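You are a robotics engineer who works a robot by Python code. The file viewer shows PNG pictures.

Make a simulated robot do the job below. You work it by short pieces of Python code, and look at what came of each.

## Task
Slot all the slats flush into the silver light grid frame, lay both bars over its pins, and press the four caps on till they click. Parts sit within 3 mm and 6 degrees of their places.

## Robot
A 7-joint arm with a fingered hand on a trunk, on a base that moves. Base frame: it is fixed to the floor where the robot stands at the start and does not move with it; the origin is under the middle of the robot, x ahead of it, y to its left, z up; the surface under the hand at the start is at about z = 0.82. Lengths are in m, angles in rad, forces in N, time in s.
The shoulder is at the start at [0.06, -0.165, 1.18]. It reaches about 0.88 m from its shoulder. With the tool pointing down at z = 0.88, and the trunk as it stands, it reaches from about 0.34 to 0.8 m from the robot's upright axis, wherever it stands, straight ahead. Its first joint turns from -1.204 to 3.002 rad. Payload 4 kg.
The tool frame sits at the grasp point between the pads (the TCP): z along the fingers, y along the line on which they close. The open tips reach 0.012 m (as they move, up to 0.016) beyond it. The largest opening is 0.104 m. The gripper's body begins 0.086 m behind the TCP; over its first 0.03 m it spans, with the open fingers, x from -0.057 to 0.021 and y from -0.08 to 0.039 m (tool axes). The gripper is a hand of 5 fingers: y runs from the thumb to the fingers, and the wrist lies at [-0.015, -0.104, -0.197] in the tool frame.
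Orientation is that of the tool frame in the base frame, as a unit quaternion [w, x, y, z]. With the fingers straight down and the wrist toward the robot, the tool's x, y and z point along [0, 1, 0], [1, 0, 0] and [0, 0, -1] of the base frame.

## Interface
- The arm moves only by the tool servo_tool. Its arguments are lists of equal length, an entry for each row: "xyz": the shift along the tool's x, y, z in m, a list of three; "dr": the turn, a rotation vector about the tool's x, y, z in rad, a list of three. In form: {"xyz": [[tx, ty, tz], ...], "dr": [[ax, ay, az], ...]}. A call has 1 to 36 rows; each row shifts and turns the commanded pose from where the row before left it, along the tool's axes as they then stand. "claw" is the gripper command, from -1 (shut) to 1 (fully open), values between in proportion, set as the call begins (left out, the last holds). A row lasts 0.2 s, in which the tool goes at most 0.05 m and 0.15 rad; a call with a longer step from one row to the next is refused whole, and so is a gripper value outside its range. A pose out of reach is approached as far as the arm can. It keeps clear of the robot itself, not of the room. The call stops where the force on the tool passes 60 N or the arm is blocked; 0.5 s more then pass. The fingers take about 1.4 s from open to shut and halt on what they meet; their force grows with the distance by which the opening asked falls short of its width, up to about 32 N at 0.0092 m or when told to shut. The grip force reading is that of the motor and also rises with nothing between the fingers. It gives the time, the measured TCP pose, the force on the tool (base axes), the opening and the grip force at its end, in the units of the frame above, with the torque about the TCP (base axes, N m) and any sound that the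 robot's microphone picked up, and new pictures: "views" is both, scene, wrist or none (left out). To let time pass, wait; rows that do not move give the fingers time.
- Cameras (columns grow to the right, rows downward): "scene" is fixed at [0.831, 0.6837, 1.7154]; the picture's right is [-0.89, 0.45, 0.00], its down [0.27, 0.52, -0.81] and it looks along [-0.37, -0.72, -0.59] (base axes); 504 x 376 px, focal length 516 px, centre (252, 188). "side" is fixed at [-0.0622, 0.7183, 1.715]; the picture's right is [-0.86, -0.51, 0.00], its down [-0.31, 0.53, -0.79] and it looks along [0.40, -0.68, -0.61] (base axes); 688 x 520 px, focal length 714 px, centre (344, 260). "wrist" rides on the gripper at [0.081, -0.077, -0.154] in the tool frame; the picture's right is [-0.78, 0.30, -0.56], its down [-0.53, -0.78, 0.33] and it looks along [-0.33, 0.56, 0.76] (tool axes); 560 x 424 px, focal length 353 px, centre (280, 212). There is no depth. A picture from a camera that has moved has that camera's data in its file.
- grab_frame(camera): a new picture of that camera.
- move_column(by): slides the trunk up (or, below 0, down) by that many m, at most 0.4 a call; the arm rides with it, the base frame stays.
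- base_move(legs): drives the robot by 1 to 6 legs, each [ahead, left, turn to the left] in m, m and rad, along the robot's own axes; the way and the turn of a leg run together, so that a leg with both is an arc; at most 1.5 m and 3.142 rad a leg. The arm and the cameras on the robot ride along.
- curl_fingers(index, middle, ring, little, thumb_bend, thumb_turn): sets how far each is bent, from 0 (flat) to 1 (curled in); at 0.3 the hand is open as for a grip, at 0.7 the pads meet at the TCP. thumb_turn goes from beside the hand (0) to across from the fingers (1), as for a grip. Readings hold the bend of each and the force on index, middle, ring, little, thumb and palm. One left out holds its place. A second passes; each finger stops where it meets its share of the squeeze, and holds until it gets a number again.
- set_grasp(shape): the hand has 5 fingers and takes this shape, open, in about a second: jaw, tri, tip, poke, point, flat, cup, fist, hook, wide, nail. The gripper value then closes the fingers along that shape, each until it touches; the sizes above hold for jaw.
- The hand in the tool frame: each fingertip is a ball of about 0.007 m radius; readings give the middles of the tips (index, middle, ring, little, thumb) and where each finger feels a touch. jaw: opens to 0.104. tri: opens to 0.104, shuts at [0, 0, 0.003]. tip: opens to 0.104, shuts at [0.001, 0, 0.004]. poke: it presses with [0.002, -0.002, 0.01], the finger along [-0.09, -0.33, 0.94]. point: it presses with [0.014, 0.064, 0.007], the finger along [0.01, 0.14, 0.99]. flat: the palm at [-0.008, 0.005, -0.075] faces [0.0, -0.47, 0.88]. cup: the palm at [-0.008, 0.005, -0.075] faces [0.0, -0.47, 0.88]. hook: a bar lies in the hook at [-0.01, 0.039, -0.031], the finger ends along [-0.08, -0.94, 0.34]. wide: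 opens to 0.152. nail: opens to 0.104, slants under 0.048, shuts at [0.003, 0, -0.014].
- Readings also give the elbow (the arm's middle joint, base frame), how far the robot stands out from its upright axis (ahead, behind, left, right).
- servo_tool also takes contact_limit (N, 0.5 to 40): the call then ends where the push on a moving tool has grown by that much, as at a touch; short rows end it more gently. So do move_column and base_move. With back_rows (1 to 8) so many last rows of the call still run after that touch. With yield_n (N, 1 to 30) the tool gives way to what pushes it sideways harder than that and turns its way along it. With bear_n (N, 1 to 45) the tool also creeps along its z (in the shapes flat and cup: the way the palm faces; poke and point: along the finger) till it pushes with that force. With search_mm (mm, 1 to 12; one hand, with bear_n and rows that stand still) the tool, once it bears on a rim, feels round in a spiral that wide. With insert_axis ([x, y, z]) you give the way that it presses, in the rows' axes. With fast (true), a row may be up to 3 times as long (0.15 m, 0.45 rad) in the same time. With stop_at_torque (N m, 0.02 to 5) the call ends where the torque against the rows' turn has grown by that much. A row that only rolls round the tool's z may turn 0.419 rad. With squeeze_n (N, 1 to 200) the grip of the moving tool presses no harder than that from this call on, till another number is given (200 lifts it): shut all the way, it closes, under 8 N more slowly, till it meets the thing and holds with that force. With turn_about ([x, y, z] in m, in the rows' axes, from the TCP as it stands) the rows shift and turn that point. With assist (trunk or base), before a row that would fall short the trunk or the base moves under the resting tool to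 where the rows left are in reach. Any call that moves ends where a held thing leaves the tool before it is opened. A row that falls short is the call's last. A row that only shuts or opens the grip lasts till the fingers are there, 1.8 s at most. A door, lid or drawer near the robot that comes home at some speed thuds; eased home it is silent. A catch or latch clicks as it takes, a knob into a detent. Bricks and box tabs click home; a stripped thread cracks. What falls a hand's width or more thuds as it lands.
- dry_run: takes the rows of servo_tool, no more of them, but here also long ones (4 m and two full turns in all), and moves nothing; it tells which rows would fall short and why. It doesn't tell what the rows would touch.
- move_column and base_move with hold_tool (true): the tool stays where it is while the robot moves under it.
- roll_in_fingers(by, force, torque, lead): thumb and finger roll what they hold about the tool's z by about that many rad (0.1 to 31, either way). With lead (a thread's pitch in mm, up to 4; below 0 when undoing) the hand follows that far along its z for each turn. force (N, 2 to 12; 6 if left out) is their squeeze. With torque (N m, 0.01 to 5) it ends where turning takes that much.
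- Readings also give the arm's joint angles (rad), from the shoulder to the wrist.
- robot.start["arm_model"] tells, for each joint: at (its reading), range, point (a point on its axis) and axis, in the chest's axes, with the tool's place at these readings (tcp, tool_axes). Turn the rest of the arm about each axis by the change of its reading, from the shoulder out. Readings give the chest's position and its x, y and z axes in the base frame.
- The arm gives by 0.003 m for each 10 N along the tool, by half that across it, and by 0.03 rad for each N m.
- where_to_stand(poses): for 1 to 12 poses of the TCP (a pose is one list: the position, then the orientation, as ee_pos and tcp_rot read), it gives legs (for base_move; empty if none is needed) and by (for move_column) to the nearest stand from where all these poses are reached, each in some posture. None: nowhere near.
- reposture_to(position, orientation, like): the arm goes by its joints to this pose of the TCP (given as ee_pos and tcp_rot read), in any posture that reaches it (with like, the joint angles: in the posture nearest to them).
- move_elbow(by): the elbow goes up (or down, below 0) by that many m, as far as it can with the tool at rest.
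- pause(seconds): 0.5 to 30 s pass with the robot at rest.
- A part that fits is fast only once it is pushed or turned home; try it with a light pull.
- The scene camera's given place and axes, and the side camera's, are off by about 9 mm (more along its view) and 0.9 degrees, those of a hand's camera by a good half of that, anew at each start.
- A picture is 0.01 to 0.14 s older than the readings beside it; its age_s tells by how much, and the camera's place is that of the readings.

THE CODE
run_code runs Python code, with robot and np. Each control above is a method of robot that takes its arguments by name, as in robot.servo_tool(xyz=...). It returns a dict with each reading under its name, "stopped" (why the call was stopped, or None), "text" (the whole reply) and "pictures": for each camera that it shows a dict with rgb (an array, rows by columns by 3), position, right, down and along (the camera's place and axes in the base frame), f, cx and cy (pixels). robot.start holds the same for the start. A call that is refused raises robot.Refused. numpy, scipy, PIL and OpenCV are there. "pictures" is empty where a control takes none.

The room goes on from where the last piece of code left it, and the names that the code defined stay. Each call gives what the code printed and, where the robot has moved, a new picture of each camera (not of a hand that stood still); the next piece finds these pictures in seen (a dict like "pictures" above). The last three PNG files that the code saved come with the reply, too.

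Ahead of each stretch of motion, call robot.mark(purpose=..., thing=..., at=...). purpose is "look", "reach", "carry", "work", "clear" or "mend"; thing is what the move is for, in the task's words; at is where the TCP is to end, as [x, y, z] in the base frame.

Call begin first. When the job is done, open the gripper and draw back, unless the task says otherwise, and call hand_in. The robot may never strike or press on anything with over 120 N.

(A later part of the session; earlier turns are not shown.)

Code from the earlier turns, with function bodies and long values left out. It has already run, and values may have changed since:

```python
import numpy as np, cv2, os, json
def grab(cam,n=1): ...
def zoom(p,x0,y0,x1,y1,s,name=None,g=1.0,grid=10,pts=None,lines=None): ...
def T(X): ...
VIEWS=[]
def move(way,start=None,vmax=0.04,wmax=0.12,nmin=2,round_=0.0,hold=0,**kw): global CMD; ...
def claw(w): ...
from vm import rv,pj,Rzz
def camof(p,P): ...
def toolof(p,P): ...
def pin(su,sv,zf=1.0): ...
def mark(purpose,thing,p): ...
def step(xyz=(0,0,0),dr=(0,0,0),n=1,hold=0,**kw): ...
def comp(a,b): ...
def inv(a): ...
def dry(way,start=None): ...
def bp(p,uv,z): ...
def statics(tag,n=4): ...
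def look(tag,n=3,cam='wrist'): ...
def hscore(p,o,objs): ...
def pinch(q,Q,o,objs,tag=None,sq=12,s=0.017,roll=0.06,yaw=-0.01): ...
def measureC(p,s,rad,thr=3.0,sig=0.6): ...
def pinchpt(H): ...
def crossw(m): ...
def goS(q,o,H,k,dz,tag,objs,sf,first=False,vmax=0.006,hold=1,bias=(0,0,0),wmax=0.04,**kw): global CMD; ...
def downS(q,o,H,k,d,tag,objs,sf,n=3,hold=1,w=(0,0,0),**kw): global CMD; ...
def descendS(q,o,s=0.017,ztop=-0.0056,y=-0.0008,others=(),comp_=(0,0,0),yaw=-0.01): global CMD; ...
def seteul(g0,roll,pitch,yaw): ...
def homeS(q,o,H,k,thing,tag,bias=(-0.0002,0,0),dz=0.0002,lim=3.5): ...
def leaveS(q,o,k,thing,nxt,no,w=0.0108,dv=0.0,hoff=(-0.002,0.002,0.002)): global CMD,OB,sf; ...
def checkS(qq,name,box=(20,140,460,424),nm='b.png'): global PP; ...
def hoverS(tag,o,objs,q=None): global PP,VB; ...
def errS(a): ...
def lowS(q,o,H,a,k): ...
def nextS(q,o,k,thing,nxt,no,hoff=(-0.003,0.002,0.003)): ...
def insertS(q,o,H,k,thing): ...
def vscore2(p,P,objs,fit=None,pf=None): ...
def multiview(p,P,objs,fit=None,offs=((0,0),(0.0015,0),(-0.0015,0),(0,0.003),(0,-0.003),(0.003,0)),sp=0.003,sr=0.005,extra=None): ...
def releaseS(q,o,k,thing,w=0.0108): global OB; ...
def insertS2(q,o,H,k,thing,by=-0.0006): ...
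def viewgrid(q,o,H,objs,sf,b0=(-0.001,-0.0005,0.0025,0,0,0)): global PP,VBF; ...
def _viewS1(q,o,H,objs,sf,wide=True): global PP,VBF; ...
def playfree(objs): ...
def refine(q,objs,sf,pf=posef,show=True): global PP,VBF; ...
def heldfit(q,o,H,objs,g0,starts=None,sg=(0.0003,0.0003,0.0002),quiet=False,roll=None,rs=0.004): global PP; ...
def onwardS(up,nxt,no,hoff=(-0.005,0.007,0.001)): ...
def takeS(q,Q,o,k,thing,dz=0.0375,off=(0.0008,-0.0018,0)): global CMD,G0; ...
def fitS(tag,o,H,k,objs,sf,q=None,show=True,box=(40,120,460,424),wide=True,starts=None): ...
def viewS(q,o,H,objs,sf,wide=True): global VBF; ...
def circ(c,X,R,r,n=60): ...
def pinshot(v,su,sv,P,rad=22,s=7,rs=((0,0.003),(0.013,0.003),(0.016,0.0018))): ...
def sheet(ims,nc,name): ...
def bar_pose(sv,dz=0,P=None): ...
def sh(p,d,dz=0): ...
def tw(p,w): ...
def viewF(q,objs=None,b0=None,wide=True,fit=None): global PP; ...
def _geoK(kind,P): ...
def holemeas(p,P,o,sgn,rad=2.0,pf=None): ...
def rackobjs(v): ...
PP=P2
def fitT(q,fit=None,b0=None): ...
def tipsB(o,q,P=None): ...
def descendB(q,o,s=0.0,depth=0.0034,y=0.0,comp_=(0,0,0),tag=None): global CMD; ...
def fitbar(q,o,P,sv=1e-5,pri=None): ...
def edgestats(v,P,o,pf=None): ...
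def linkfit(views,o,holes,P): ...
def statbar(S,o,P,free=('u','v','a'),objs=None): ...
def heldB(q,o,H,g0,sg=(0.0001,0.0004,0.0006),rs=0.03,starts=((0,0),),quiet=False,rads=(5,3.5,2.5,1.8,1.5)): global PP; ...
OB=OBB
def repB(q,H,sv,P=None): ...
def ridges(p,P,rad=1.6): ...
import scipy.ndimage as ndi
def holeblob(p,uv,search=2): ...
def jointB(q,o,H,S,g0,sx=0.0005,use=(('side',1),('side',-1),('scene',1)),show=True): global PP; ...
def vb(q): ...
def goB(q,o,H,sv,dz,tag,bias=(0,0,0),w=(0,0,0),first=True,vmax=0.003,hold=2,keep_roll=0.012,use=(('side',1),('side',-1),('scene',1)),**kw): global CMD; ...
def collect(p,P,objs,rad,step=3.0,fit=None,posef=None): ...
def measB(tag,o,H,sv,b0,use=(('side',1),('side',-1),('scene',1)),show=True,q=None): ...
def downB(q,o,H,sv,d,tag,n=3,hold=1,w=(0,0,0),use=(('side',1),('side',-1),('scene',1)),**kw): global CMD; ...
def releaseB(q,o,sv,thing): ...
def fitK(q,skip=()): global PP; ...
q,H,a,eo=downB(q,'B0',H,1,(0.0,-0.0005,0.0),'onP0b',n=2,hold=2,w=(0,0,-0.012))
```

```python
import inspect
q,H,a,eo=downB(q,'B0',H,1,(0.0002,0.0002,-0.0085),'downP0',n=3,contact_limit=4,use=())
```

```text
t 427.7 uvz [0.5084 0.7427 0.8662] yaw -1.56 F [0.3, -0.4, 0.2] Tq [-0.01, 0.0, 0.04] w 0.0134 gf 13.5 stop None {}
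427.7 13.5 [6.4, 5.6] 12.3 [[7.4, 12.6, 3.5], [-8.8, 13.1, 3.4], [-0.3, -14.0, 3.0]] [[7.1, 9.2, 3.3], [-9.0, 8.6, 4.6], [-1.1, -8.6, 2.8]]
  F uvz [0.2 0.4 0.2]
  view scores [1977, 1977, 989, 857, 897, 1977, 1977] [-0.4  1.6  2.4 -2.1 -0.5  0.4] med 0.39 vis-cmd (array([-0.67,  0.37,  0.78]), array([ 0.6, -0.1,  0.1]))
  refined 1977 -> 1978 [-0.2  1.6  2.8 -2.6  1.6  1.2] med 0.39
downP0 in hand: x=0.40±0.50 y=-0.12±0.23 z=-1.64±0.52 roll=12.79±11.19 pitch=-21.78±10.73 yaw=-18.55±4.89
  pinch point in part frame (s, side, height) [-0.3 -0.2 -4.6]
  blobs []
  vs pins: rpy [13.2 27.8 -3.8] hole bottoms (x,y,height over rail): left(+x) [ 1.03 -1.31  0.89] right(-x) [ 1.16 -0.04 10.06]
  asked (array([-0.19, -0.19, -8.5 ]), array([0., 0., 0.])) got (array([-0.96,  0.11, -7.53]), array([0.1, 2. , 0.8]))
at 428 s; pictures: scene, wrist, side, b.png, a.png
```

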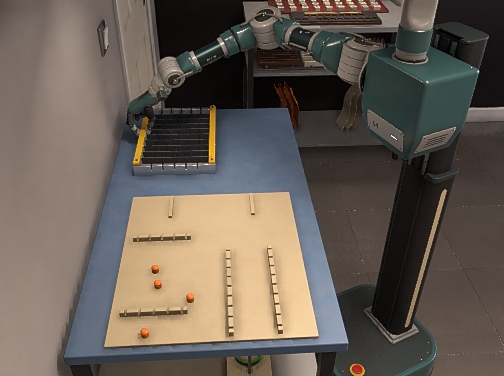

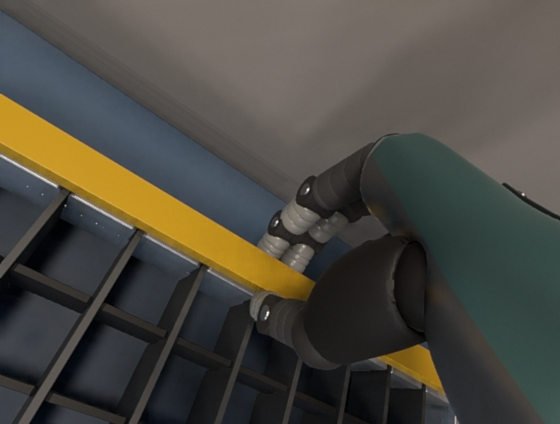

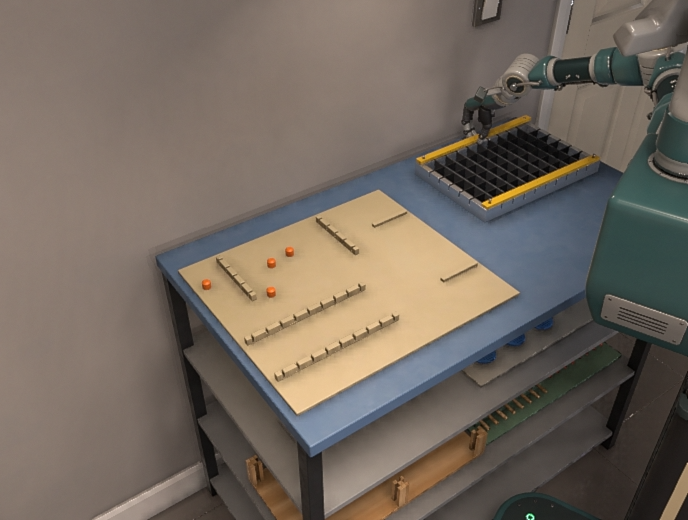

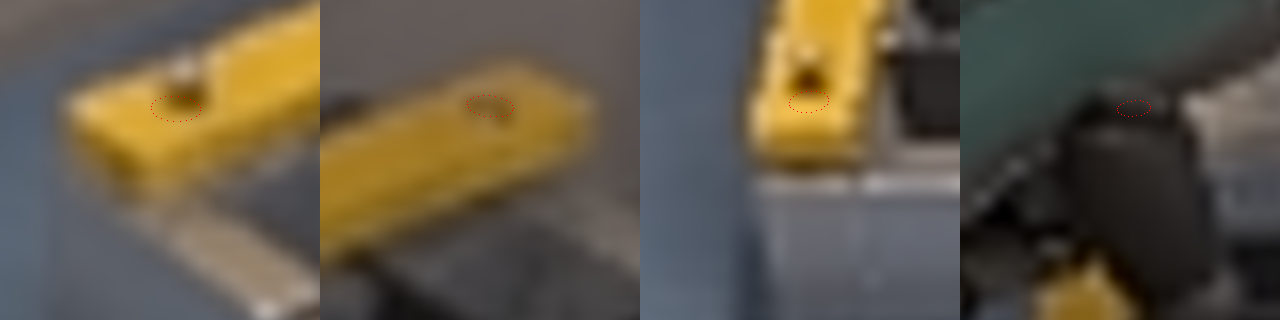

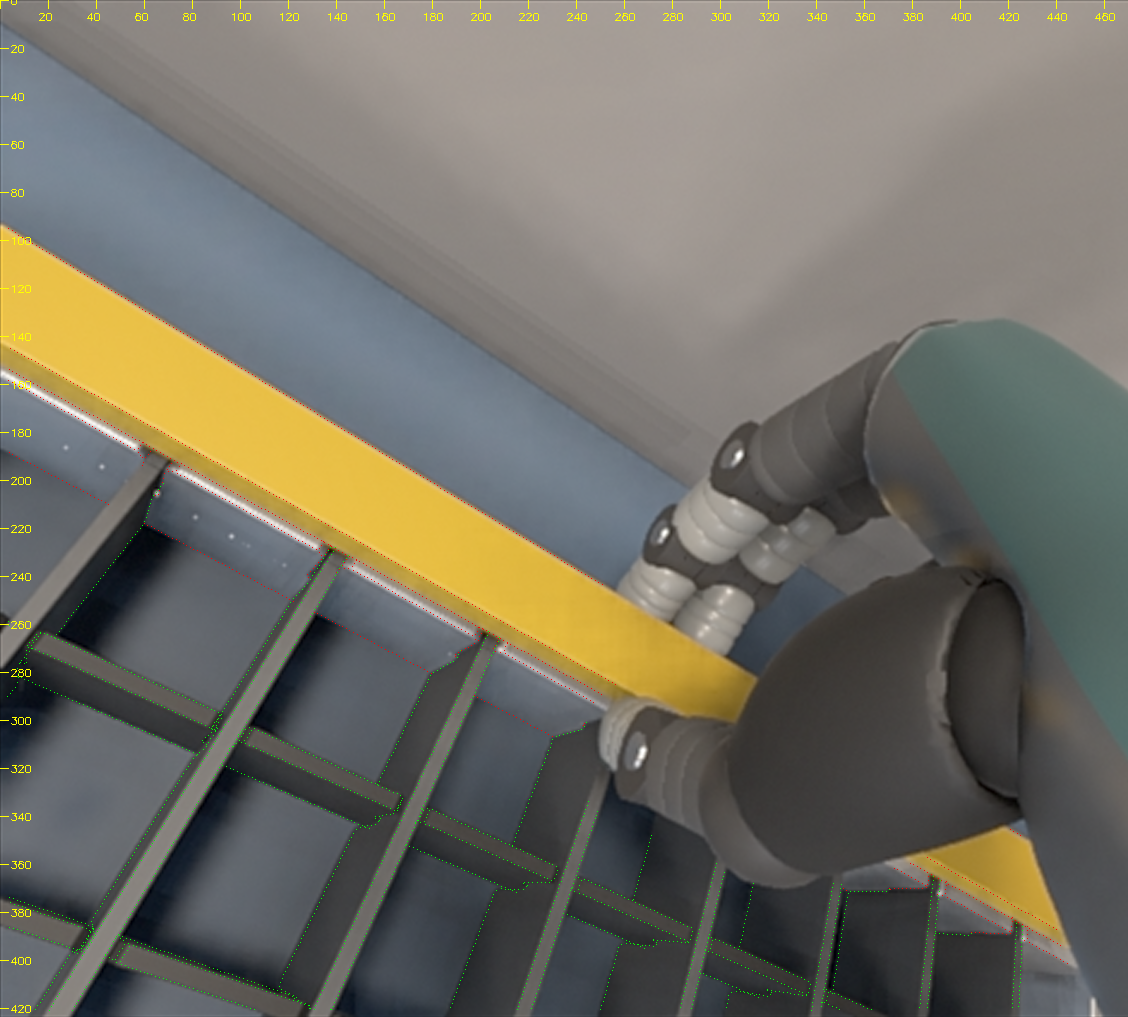

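```python
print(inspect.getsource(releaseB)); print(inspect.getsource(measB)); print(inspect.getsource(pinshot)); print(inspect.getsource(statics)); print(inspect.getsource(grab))
s=grab('side',8)
print(type(s), s.keys() if isinstance(s,dict) else None)
zoom(s,500,100,550,140,20,'a.png',1.0)
zoom(s,405,140,455,180,20,'b.png',1.0)
```

```text
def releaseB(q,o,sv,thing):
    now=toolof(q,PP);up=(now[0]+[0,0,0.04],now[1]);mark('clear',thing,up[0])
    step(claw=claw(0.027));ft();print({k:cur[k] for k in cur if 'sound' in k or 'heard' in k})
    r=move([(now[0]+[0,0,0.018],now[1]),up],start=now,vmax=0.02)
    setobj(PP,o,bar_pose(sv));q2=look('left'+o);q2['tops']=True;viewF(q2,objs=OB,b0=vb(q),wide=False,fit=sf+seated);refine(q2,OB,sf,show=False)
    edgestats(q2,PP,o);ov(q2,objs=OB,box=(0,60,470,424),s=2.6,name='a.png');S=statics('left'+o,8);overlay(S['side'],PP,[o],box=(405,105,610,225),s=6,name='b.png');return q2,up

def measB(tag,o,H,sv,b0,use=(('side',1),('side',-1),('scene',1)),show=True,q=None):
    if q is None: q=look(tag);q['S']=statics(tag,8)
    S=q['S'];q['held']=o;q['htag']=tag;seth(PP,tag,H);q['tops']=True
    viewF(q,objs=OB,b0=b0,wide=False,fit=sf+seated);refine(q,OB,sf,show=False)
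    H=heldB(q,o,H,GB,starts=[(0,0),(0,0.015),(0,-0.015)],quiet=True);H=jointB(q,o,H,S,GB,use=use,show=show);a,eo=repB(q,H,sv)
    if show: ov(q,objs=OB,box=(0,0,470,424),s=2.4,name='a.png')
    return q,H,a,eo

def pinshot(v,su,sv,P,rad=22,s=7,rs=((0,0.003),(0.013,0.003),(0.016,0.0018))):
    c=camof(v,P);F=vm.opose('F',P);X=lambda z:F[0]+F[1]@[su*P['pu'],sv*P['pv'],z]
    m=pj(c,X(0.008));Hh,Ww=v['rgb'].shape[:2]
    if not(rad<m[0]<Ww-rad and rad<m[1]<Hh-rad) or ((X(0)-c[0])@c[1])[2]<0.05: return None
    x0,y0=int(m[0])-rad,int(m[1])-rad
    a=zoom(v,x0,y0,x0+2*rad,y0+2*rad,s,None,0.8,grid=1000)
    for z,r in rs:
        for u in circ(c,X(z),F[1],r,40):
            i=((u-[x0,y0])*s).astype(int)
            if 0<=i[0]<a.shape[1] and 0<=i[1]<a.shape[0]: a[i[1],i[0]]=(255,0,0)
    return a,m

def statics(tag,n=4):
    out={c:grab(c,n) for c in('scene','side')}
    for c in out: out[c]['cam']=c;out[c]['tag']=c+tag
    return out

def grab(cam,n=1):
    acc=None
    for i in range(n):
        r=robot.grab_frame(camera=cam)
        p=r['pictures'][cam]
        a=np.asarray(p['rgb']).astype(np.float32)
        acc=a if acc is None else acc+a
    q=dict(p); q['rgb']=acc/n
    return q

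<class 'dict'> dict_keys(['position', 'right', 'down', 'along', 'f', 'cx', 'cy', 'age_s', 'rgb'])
at 428 s; pictures: a.png, b.png
```

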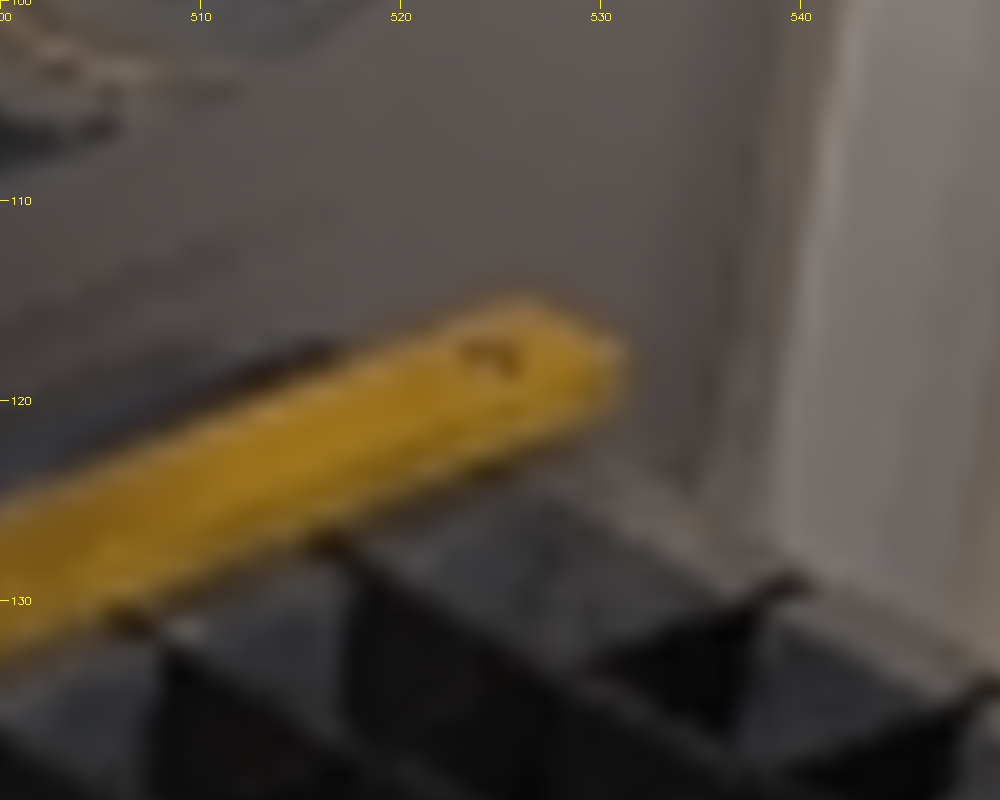

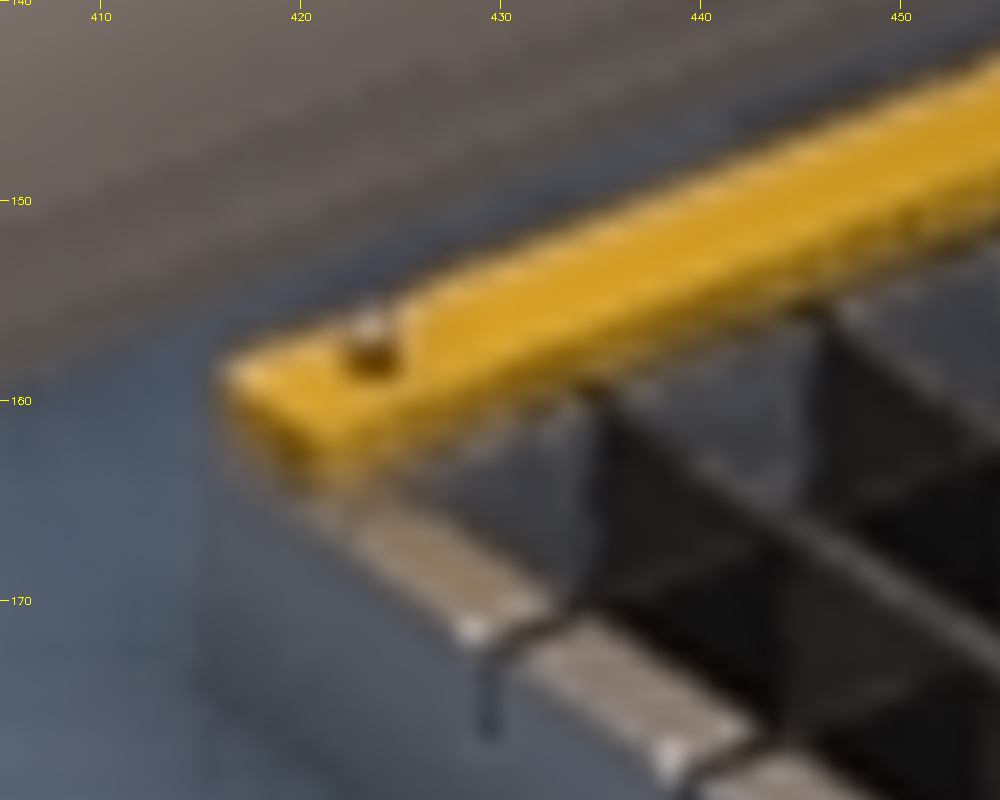

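```python
q,up=releaseB(q,'B0',1,'second bar')
```

```text
t 429.2 uvz [0.5083 0.7433 0.8647] yaw -1.56 F [0.7, -1.5, 3.3] Tq [0.03, 0.02, 0.04] w 0.0294 gf 0.1 stop None {}
429.2 0.1 [0.0, 0.1] 1.5 [[9.1, 20.0, 3.6], [-9.4, 20.9, 3.9], [-0.1, -24.2, 1.8]] [[-0.5, -25.9, 10.8]]
{}
t 430.6 uvz [0.51   0.7413 0.9053] yaw -1.72 F [-0.7, 0.2, 0.1] Tq [0.0, 0.01, -0.02] w 0.0249 gf 0.0 stop None {}
  view scores [1534, 1534, 1534, 974, 1534, 1534, 1534] [ 0.3  1.7  1.8 -5.7  0.6  0.1] med 0.41 vis-cmd (array([ 0.61, -1.42, -1.8 ]), array([-6. , -0.9, -0.7]))
  refined 1534 -> 1642 [-0.3  0.4  0.9 -0.1 -3.1 -0.4] med 0.37
  edge 0 y -9 z 0.0 [(-1.0, 47), (-1.01, 49), (-1.02, 42), (-1.04, 49)]
  edge 4 y 9 z 0.0 [(0.98, 33), (0.97, 53), (0.81, 43), (-2.23, 25)]
  edge 6 y 9 z -7.6 [(1.26, 6), (1.67, 31), (1.52, 43), (1.09, 39)]
  edge 7 y 9 z -7.6 [None, None, None, (1.85, 3)]
  edge 8 y -9 z 0.0 [None, None, None, (0.18, 7)]
at 431 s; pictures: scene, wrist, side, a.png, b.png
```

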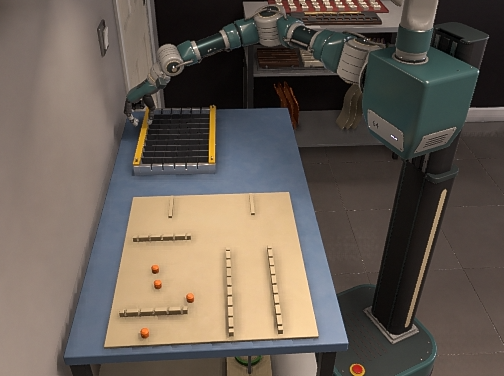

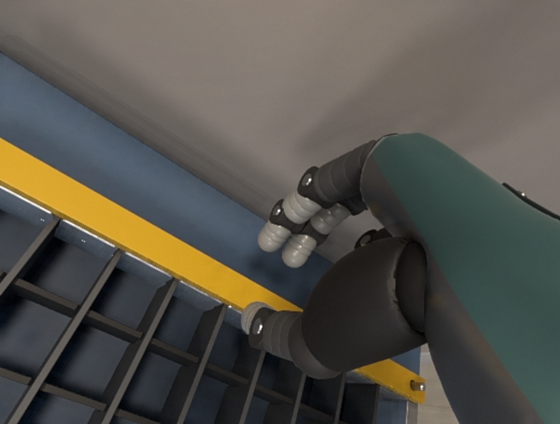

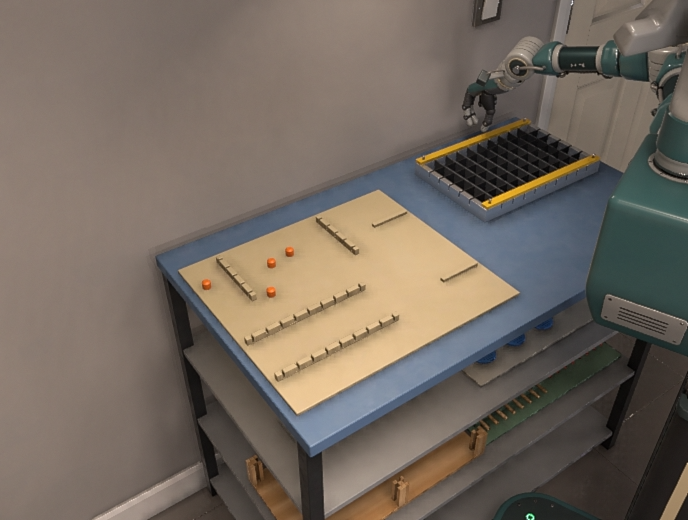

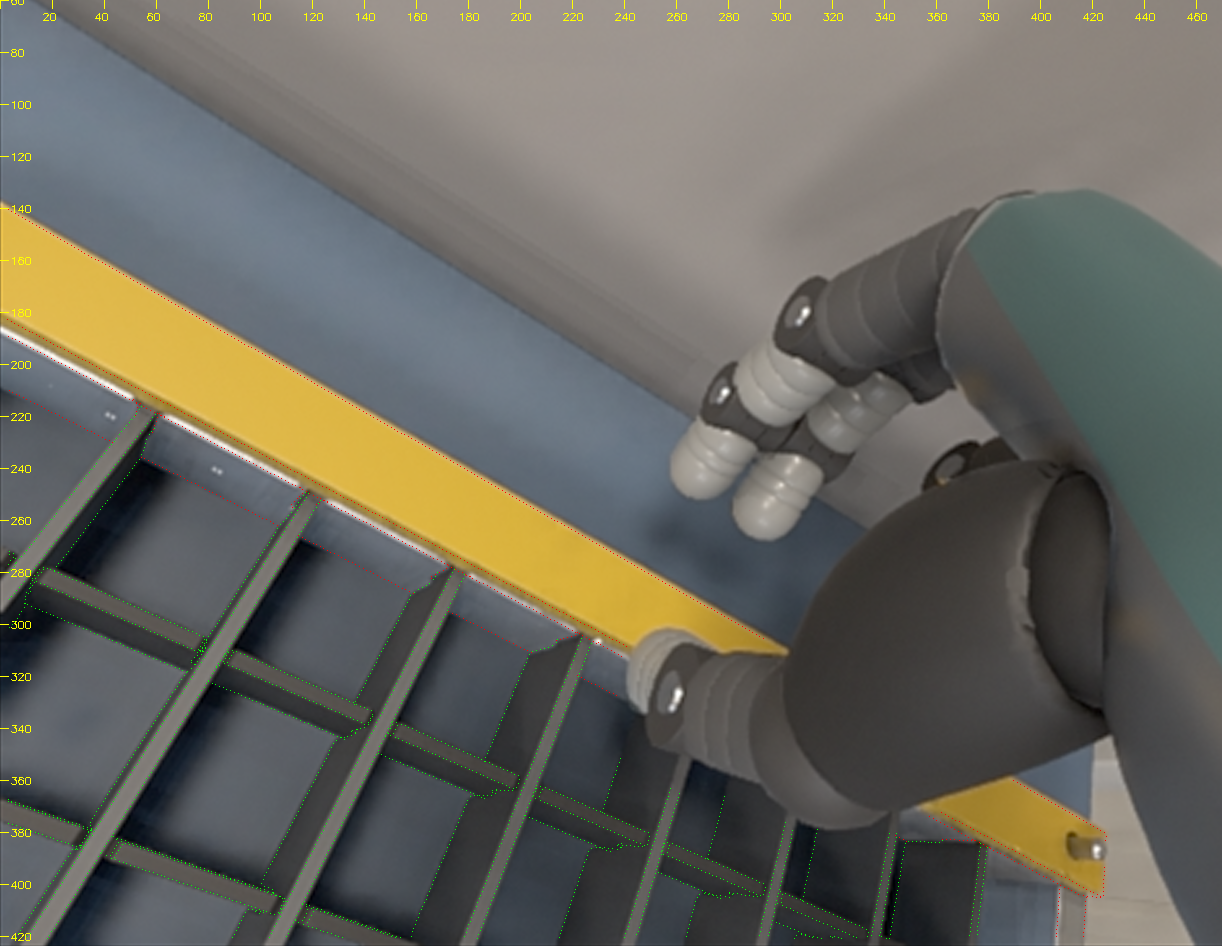

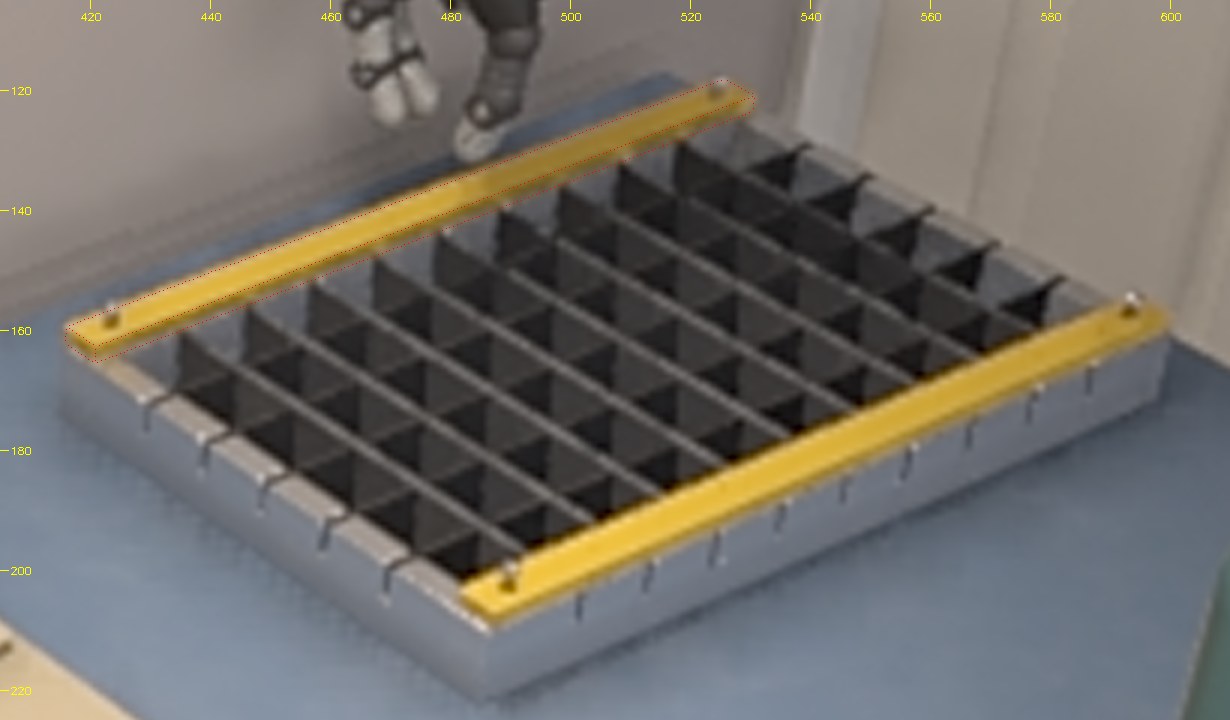

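```python
print(type(VIEWS), len(VIEWS))
vs=VIEWS if isinstance(VIEWS,dict) else {v['tag']:v for v in VIEWS}
caps=['C0','C1','C2','C3']
print({k:round(PP[k],4) for k in PP if k.startswith('C')})
cand=[]
for t,v in vs.items():
    if v.get('cam','wrist')!='wrist': continue
    try: c=camof(v,PP)
    except Exception as e: continue
    for k in caps:
        X=np.array([PP[k+'.u'],PP[k+'.v'],0.837]);d=((X-c[0])@c[1])
        if d[2]<0.05: continue
        m=pj(c,X)
        if 20<m[0]<540 and 20<m[1]<404: cand.append((round(float(np.linalg.norm(d)),3),t,k,np.round(m).tolist(),round(float(np.degrees(np.arcsin((c[0][2]-0.837)/np.linalg.norm(d)))))))
cand.sort()
for c in cand[:40]: print(c)
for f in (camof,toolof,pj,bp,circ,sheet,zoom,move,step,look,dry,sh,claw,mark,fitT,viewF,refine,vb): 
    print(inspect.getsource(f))
```

```text
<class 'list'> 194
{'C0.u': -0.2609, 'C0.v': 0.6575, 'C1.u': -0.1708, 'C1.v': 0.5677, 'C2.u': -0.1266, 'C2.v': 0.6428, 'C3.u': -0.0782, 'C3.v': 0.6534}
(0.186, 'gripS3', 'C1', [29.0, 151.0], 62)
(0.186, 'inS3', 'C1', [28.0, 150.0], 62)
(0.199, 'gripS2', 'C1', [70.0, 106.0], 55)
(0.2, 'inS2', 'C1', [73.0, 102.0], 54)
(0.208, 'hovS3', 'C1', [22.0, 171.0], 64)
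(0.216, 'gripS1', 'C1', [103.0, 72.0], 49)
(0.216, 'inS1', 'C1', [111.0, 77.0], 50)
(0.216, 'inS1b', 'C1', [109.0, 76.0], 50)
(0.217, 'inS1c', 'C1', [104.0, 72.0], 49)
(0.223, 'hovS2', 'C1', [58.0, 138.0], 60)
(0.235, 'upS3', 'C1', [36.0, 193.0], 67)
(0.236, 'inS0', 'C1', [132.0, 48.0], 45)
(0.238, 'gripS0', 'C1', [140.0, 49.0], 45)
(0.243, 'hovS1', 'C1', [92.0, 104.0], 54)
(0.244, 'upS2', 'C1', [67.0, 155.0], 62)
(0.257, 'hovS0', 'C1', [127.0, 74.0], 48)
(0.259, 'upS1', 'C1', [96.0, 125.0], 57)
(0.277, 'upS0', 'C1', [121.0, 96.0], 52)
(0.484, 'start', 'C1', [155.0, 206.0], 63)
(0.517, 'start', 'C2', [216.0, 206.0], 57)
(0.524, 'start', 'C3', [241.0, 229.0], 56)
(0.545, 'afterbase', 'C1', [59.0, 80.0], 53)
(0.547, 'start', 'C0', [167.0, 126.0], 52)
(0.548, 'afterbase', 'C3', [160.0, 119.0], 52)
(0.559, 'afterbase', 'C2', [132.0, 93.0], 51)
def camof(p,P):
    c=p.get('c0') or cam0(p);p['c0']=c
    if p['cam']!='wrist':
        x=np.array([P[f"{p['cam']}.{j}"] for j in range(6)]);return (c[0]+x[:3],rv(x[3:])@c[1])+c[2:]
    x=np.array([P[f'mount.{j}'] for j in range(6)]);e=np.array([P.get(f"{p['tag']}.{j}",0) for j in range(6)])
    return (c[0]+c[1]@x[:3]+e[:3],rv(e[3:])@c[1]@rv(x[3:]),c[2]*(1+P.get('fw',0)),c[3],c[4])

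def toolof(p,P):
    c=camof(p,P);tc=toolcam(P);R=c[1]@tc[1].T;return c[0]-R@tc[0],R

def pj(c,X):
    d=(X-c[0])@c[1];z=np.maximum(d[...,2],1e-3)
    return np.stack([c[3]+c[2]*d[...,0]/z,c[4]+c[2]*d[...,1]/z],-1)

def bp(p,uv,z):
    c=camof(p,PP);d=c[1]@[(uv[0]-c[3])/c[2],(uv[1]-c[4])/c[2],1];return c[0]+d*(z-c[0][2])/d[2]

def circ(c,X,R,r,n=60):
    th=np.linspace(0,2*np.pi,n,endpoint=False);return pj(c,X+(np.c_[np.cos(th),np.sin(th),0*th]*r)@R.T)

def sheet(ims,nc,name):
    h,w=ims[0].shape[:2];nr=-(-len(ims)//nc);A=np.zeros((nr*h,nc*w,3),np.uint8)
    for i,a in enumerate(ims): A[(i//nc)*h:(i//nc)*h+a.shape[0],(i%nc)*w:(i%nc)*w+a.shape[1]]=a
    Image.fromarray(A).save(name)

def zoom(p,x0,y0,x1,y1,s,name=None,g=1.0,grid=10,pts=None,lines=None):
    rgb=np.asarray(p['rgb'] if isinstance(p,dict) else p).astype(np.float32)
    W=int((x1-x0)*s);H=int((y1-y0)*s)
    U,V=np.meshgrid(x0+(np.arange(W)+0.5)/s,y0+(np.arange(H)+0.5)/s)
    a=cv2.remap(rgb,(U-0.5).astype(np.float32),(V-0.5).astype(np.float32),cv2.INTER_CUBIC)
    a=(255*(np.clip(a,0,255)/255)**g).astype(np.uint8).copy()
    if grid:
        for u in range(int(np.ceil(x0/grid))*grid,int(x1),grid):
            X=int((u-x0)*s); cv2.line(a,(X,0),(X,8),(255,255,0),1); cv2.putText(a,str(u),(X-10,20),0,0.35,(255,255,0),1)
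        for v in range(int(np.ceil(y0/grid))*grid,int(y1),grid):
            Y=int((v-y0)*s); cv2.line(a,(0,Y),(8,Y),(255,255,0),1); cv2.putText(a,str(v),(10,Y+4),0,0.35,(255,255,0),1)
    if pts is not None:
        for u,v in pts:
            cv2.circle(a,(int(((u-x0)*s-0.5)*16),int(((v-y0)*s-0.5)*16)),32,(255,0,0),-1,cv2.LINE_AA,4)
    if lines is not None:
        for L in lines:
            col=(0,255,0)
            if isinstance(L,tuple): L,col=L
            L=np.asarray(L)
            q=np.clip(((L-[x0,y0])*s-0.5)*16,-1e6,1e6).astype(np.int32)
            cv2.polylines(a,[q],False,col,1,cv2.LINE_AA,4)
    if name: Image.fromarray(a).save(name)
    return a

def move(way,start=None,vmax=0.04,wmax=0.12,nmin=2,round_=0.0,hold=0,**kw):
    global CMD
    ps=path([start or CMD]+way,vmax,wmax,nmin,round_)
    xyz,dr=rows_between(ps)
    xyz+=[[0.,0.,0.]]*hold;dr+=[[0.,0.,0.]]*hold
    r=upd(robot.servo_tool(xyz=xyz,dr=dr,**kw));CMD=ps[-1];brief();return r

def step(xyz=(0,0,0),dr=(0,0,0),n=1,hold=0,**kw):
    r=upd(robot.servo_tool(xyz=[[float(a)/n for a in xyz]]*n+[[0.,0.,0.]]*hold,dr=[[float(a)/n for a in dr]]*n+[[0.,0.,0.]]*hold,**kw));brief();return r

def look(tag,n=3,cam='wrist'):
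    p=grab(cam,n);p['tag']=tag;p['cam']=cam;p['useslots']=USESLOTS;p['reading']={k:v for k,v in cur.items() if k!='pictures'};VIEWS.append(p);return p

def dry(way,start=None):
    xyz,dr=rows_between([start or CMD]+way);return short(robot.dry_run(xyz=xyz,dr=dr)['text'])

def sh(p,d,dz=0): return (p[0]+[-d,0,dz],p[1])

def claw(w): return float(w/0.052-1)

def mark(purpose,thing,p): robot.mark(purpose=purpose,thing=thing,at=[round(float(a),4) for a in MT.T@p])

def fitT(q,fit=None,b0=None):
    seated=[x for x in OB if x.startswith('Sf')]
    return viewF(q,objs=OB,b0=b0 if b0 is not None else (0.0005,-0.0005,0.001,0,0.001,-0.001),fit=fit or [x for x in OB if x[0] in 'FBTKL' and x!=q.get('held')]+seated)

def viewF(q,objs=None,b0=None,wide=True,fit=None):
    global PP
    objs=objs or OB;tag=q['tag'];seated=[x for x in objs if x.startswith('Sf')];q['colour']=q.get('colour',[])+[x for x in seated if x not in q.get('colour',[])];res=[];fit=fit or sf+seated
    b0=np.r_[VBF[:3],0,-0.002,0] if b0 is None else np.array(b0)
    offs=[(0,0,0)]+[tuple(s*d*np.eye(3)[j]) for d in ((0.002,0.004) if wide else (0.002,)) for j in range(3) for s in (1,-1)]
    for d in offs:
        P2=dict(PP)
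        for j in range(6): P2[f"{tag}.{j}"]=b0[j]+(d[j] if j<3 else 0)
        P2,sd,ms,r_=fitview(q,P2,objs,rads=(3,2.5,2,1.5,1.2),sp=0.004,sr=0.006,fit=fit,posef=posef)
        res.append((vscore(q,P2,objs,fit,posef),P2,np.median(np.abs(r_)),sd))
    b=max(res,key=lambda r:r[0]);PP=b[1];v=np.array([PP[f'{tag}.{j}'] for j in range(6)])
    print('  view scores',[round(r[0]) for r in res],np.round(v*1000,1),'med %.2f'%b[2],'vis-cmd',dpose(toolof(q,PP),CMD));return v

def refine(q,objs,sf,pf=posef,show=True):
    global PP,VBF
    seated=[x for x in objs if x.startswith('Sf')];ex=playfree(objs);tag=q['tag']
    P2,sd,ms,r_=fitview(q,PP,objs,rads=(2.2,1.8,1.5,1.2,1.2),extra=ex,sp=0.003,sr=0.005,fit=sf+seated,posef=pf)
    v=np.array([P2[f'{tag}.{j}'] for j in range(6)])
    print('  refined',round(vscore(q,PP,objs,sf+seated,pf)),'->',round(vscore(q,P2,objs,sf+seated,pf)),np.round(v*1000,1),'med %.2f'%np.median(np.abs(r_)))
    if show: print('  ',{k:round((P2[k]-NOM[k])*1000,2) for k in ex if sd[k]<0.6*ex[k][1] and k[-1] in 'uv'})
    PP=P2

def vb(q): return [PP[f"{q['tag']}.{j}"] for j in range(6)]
at 431 s; pictures: none, as the robot has not moved
```

```python
tags=['inS3','gripS3','inS2','gripS2','hovS3','inS1','inS0','hovS0']
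ims=[]
for t in tags:
    v=vs[t];c=camof(v,PP);m=pj(c,np.array([PP['C1.u'],PP['C1.v'],0.837]))
    x0,y0=int(m[0])-32,int(m[1])-32
    ims.append(zoom(v,x0,y0,x0+64,y0+64,5.5,None,0.9,grid=10))
sheet(ims,4,'a.png')
print({k:round(PP[k],4) for k in PP if k.startswith('T') or k.startswith('F.')})
print(OB)
```

```text
{'TA': 0.249, 'TB': 0.2196, 'T.u': -0.0335, 'T.v': 0.5208, 'T.a': 0.0069, 'F.u': 0.5085, 'F.v': 0.631, 'F.z': 0.8569, 'F.a': -0.0083, 'F.p': -0.0019, 'F.r': 0.001}
['B0', 'F', 'T', 'La', 'Lb', 'Lc', 'Ld', 'Le', 'Sf0', 'Sf1', 'Sf2', 'Sf3', 'Sf4', 'Sf5', 'Sf6', 'Sf7', 'Sf8', 'K0', 'K1', 'B1']
at 431 s; pictures: a.png
```

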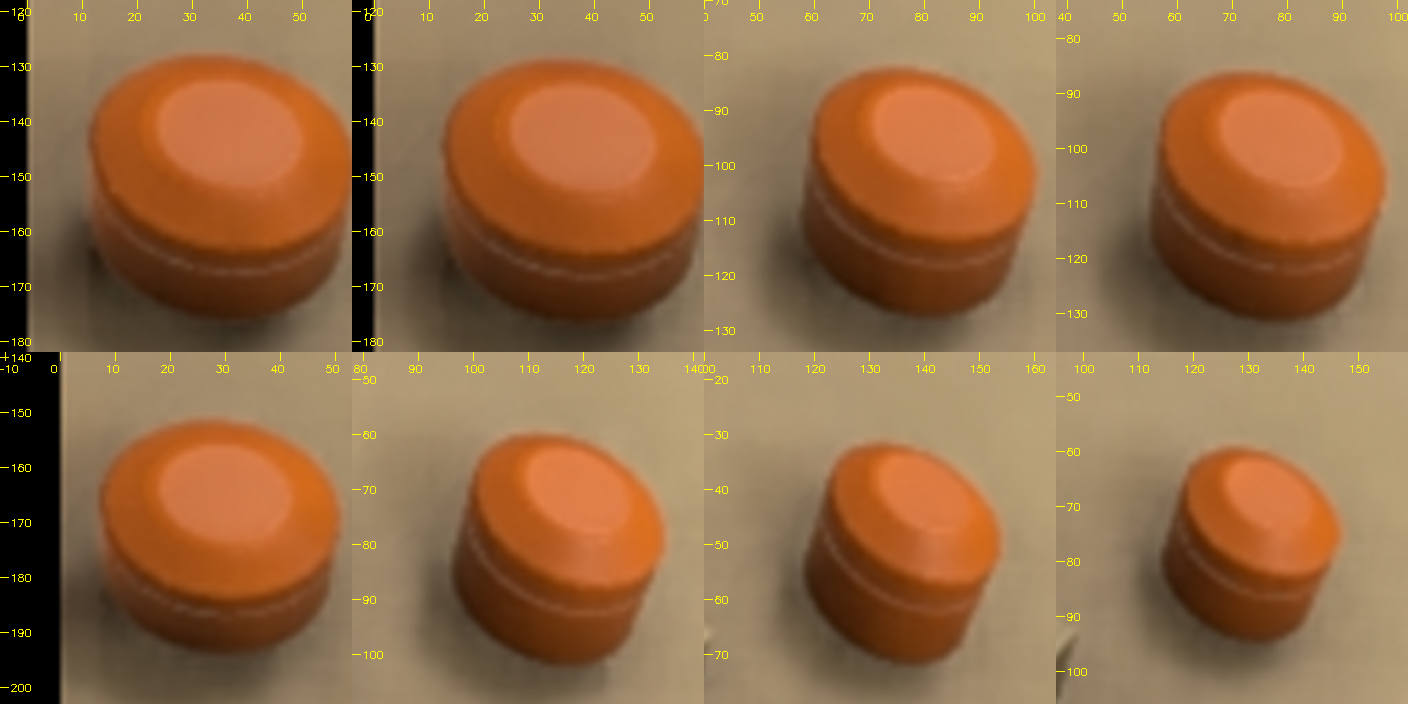

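```python
from scipy.optimize import least_squares
CG=dict(r1=0.0052,h1=0.017,r2=0.0095,h2=0.014,h3=0.010)
ZT=0.8295
def cappts(pose,G,c,n=72):
    # returns list of (kind, theta) visible features; pose=(bottom centre, R with z up along the cap)
    p,R=pose;cl=(c[0]-p)@R;th=np.linspace(0,2*np.pi,n,endpoint=False);phi=np.arctan2(cl[1],cl[0]);d=np.hypot(cl[0],cl[1])
    half=np.arccos(min(1,G['r2']/d));near=np.cos(th-phi)>np.cos(half-0.12)
    out=[('top',t) for t in th]+[('shn' if nn else 'shf',t) for t,nn in zip(th,near)]+[('bot',t) for t in th[near]]
    out+=[('sideL',z) for z in np.linspace(0.1,0.9,9)]+[('sideR',z) for z in np.linspace(0.1,0.9,9)]
    return out
def capX(pose,G,c,fs):
    p,R=pose;cl=(c[0]-p)@R;phi=np.arctan2(cl[1],cl[0]);d=np.hypot(cl[0],cl[1]);half=np.arccos(min(1,G['r2']/d));X=[];Tn=[]
    for k,t in fs:
        if k.startswith('side'):
            a=phi+(half if k=='sideL' else -half);X.append([G['r2']*np.cos(a),G['r2']*np.sin(a),t*G['h2']]);Tn.append([0,0,1])
        else:
            r,h={'top':(G['r1'],G['h1']),'shn':(G['r2'],G['h2']),'shf':(G['r2'],G['h2']),'bot':(G['r2'],0),'gro':(G['r2'],G['h3'])}[k]
            X.append([r*np.cos(t),r*np.sin(t),h]);Tn.append([-np.sin(t),np.cos(t),0])
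    X=p+np.array(X)@R.T;Tn=np.array(Tn)@R.T;u=pj(c,X);t=pj(c,X+1e-4*Tn)-u;t/=np.linalg.norm(t,axis=1)[:,None]
    return u,np.c_[-t[:,1],t[:,0]]
def samp(img,U): return np.stack([ndi.map_coordinates(img[...,k],[U[...,1]-0.5,U[...,0]-0.5],order=3,mode='nearest',prefilter=False) for k in range(img.shape[2])],-1)
def isor(a): return (a[...,0]>1.42*a[...,1])&(a[...,0]>1.9*a[...,2]*0.85)
def capmeas(v,c,pose,G,rad,kinds=None):
    img=np.asarray(v['rgb'],np.float32);fs=[f for f in cappts(pose,G,c) if kinds is None or f[0] in kinds];u,nn=capX(pose,G,c,fs)
    s=np.arange(-rad-1,rad+1.01,0.25);A=samp(img,u[:,None]+s[None,:,None]*nn[:,None]);g=np.linalg.norm(A[:,4:]-A[:,:-4],axis=-1);sm=s[2:-2];ms=[]
    for i,f in enumerate(fs):
        if not(3<u[i,0]<img.shape[1]-3 and 3<u[i,1]<img.shape[0]-3): continue
        gi=g[i]*np.exp(-0.5*(sm/(1.5*rad))**2);j=int(np.argmax(gi))
        if j<2 or j>len(sm)-3 or g[i,j]<5: continue
        y=g[i,j-2:j+3];a=np.polyfit(np.arange(-2,3),y,2);o=np.clip(-a[1]/(2*a[0]),-1,1) if a[0]<0 else 0;sx=sm[j]+0.25*o
        a0,a1=samp(img,(u[i]+(sx+np.array([-1.8,1.8]))[:,None]*nn[i]))
        o0,o1=isor(a0),isor(a1)
        if f[0] in('top','shn'):
            if not(o0 and o1): continue
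        elif o0==o1: continue
        ms.append((f,u[i]+sx*nn[i],nn[i],g[i,j]))
    return ms
def capres(ms,c,pose,G):
    if not ms: return np.zeros(0)
    u,nn=capX(pose,G,c,[m[0] for m in ms]);return np.einsum('ij,ij->i',u-np.array([m[1] for m in ms]),nn)
def capov(v,c,pose,G,ms=None,rad=34,s=6):
    m=pj(c,pose[0]+pose[1]@[0,0,0.008]);x0,y0=int(m[0])-rad,int(m[1])-rad;a=zoom(v,x0,y0,x0+2*rad,y0+2*rad,s,None,0.9,grid=10)
    u,nn=capX(pose,G,c,cappts(pose,G,c))
    for col,U in (((0,255,0),u),((0,0,255),[m[1] for m in ms or []])):
        for w in U:
            i=((w-[x0,y0])*s).astype(int)
            if 0<=i[0]<a.shape[1]-1 and 0<=i[1]<a.shape[0]-1: a[i[1]:i[1]+2,i[0]:i[0]+2]=col
    return a
def orcentre(v,m,rad=45):
    a=np.asarray(v['rgb']);M=isor(a)&(a[...,0]>60);l,n=ndi.label(ndi.binary_opening(M));best=None
    for i in range(1,n+1):
        yy,xx=np.nonzero(l==i)
        if len(xx)>20:
            c=np.array([xx.mean()+.5,yy.mean()+.5]);d=np.linalg.norm(c-m)
            if d<rad and(best is None or d<best[0]): best=(d,c,len(xx))
    return best
tags=['inS3','gripS3','inS2','gripS2','hovS3','inS1','inS0','hovS0','hovS2','upS3','upS2','hovS1']
cs=[camof(vs[t],PP) for t in tags];uv=[]
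for t,c in zip(tags,cs):
    b=orcentre(vs[t],pj(c,np.array([PP['C1.u'],PP['C1.v'],0.837])));uv.append(bp(vs[t],b[1],ZT+0.008)[:2])
uv=np.array(uv);G=dict(CG);ks=['r1','h1','r2','h2']
for rad in (4,3,2,1.5,1.2):
    MS=[capmeas(vs[t],c,(np.r_[uv[i],ZT],np.eye(3)),G,rad) for i,(t,c) in enumerate(zip(tags,cs))]
    def f(x):
        g=dict(G);g.update(dict(zip(ks,x[:4]/1000)));return np.concatenate([capres(MS[i],cs[i],(np.r_[x[4+2*i:6+2*i]/1000,ZT],np.eye(3)),g) for i in range(len(tags))])
    o=least_squares(f,np.r_[[G[k] for k in ks],uv.ravel()]*1000,loss='cauchy',f_scale=0.3*rad);G.update(dict(zip(ks,o.x[:4]/1000)));uv=o.x[4:].reshape(-1,2)/1000
    print(rad,np.round(o.x[:4],2),np.median(np.abs(o.fun)),len(o.fun))
print(np.round(uv,4));CG=G
sheet([capov(vs[t],cs[i],(np.r_[uv[i],ZT],np.eye(3)),G,MS[i],30,5.8) for i,t in enumerate(tags[:8])],4,'a.png')
```

```text
code254:13: RuntimeWarning: invalid value encountered in arccos
  p,R=pose;cl=(c[0]-p)@R;phi=np.arctan2(cl[1],cl[0]);d=np.hypot(cl[0],cl[1]);half=np.arccos(min(1,G['r2']/d));X=[];Tn=[]
4 [ 4.48 15.29  8.25 12.72] 0.11888067749992082 1705
3 [ 4.58 15.39  8.26 12.69] 0.11735003087961744 2075
2 [ 4.59 15.41  8.26 12.69] 0.11452967872645986 2123
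1.5 [ 4.59 15.43  8.25 12.7 ] 0.11361956894269981 2180
1.2 [ 4.59 15.43  8.25 12.7 ] 0.11684519798474939 2197
[[-0.1694  0.5653]
 [-0.1693  0.5652]
 [-0.1696  0.5651]
 [-0.1697  0.5651]
 [-0.1694  0.5651]
 [-0.1703  0.5652]
 [-0.1705  0.5652]
 [-0.1704  0.5654]
 [-0.1697  0.565 ]
 [-0.1719  0.5673]
 [-0.1716  0.5672]
 [-0.1697  0.5653]]
at 431 s; pictures: a.png
```

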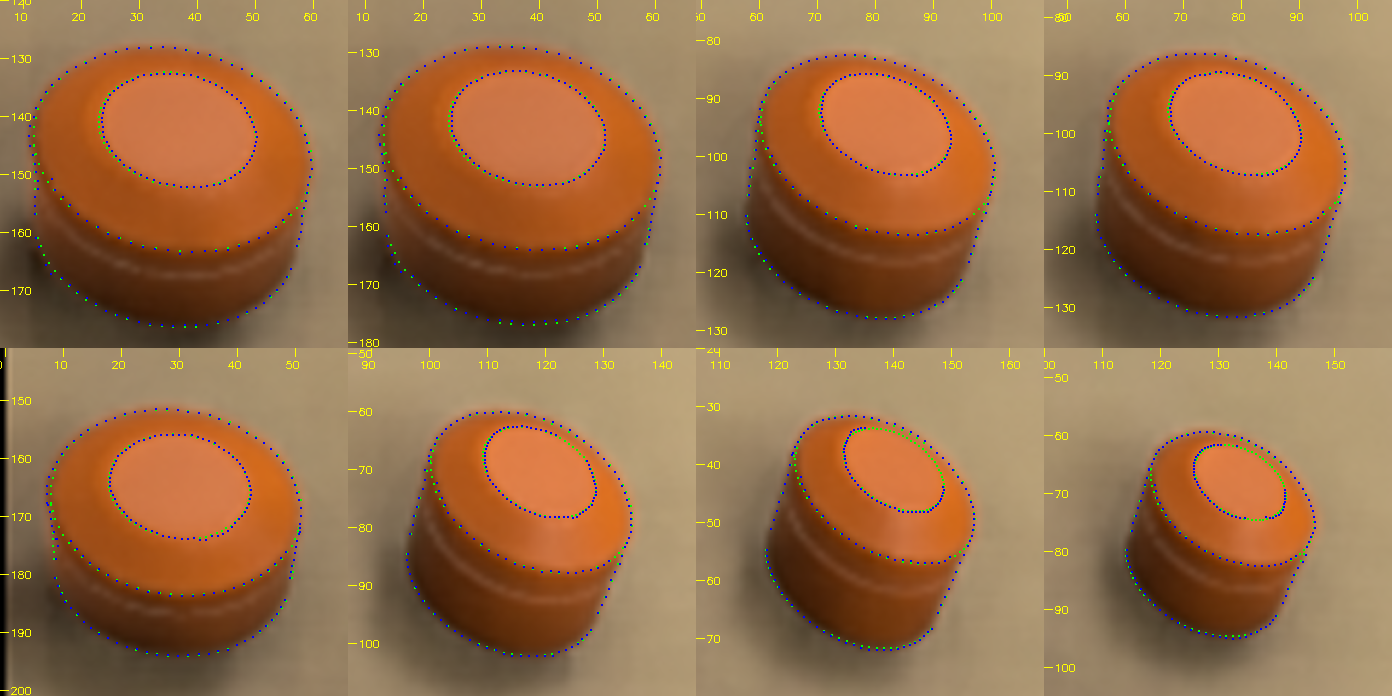

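```python
R0=np.diag([-1.,1,-1])
def tp(u,v,z,yaw): return (np.array([u,v,z],float),Rzz(np.radians(yaw))@R0)
print('robot uv',T(np.array([-0.0683,-0.1585,0])),'shoulder',T(np.array([-0.0668+0.0574,-0.1642-0.1619,1.178])))
print('check yaw',np.degrees(np.arctan2(-tp(0,0,0,-30)[1][0,1],tp(0,0,0,-30)[1][1,1])))
PP['C1.u'],PP['C1.v']=-0.1697,0.5652
for k in caps:
    for yaw in (-90,-60,-30,0,20,40):
        way=[tp(0.4,0.68,0.94,yaw/2),tp(PP[k+'.u'],PP[k+'.v'],0.90,yaw),tp(PP[k+'.u'],PP[k+'.v'],0.842,yaw)]
        print(k,yaw,dry(way))
for su,sv in ((1,1),(1,-1),(-1,1),(-1,-1)):
    X=pin(su,sv,0)(PP);print(su,sv,np.round(X,4))
    for yaw in (-60,-45,-30,-15,0):
        print('  ',yaw,dry([tp(X[0],X[1],0.92,yaw),tp(X[0],X[1],0.872,yaw)]))
```

```text
robot uv [0.17258733 0.00086775 0.        ] shoulder [0.30258917 0.12194001 1.178     ]
check yaw -29.999999999999996
C0 -90 would fall short: row 2, 3 (row 2: the arm is stretched; short by 0.23 m and 0.279 rad; no clear posture reaches the last pose from here; it does with the base 0.212 m ahead and 0.212 to the left; with assist t
C0 -60 would fall short: row 2, 3 (row 2: the arm is stretched; short by 0.173 m and 0.122 rad; no clear posture reaches the last pose from here; it does with the base 0.141 m ahead and 0.141 to the left and the trunk
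C0 -30 would fall short: row 2, 3 (row 2: joint 2 at its end (1 is at the shoulder); short by 0.109 m and 0.035 rad; no clear posture reaches the last pose from here; it does with the base 0.2 m ahead and 0.0 to the l
C0 0 would fall short: row 2, 3 (row 2: joint 2 at its end (1 is at the shoulder); short by 0.051 m and 0.0 rad; no clear posture reaches the last pose from here; it does with the base 0.1 m ahead and 0.0 to the lef
C0 20 would fall short: row 2, 3 (row 2: the arm is stretched; short by 0.027 m and 0.0 rad; no clear posture reaches the last pose from here; it does with the base 0.1 m ahead and 0.0 to the left; with assist the ro
C0 40 would fall short: row 2, 3 (row 2: the arm is stretched; short by 0.019 m and 0.017 rad; no clear posture reaches the last pose from here; it does with the base 0.1 m ahead and 0.0 to the left; with assist the 
C1 -90 would fall short: row 2, 3 (row 2: joint 2 at its end (1 is at the shoulder); short by 0.079 m and 0.105 rad; no clear posture reaches the last pose from here; it does with the base 0.2 m ahead and 0.0 to the l
C1 -60 would fall short: row 2, 3 (row 2: joint 2 at its end (1 is at the shoulder); short by 0.019 m and 0.017 rad; no clear posture reaches the last pose from here; it does with the base 0.1 m ahead and 0.0 to the l
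C1 -30 every row is in reach
C1 0 every row is in reach
C1 20 every row is in reach
C1 40 every row is in reach
C2 -90 would fall short: row 2, 3 (row 2: the arm is stretched; short by 0.1 m and 0.14 rad; no clear posture reaches the last pose from here; it does with the base 0.2 m ahead and 0.0 to the left; with assist the rob
C2 -60 would fall short: row 2, 3 (row 2: the arm is stretched; short by 0.037 m and 0.035 rad; no clear posture reaches the last pose from here; it does with the base 0.1 m ahead and 0.0 to the left; it does with the
C2 -30 every row is in reach
C2 0 every row is in reach
C2 20 every row is in reach
C2 40 every row is in reach
C3 -90 would fall short: row 2, 3 (row 2: the arm is stretched; short by 0.067 m and 0.105 rad; no clear posture reaches the last pose from here; it does with the base 0.1 m ahead and 0.0 to the left and the trunk mov
C3 -60 would fall short: row 3 (row 3: the arm is stretched; short by 0.049 m and 0.0 rad; the last pose is in reach with the trunk moved by -0.05 m; with assist the robot looks for a place from which the rows are in 
C3 -30 every row is in reach
C3 0 every row is in reach
C3 20 every row is in reach
C3 40 every row is in reach
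1 1 [0.6742 0.7404 0.8573]
   -60 every row is in reach
   -45 every row is in reach
   -30 every row is in reach
   -15 would fall short: row 1, 2 (row 1: joint 7 at its end (1 is at the shoulder); short by 0.019 m and 0.017 rad; another posture of the arm reaches the last pose; with assist the robot looks for a place from which
   0 would fall short: row 1, 2 (row 1: joint 7 at its end (1 is at the shoulder); short by 0.105 m and 0.035 rad; another posture of the arm reaches the last pose; with assist the robot looks for a place from which
1 -1 [0.6723 0.5189 0.8571]
   -60 every row is in reach
   -45 every row is in reach
   -30 every row is in reach
   -15 every row is in reach
   0 would fall short: row 1, 2 (row 1: joint 7 at its end (1 is at the shoulder); short by 0.083 m and 0.0 rad; another posture of the arm reaches the last pose; with assist the robot looks for a place from which t
-1 1 [0.3447 0.7431 0.8567]
   -60 every row is in reach
   -45 every row is in reach
   -30 every row is in reach
   -15 every row is in reach
   0 every row is in reach
-1 -1 [0.3429 0.5216 0.8565]
   -60 every row is in reach
   -45 every row is in reach
   -30 every row is in reach
   -15 every row is in reach
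   0 every row is in reach
at 431 s; pictures: scene, wrist, side
```

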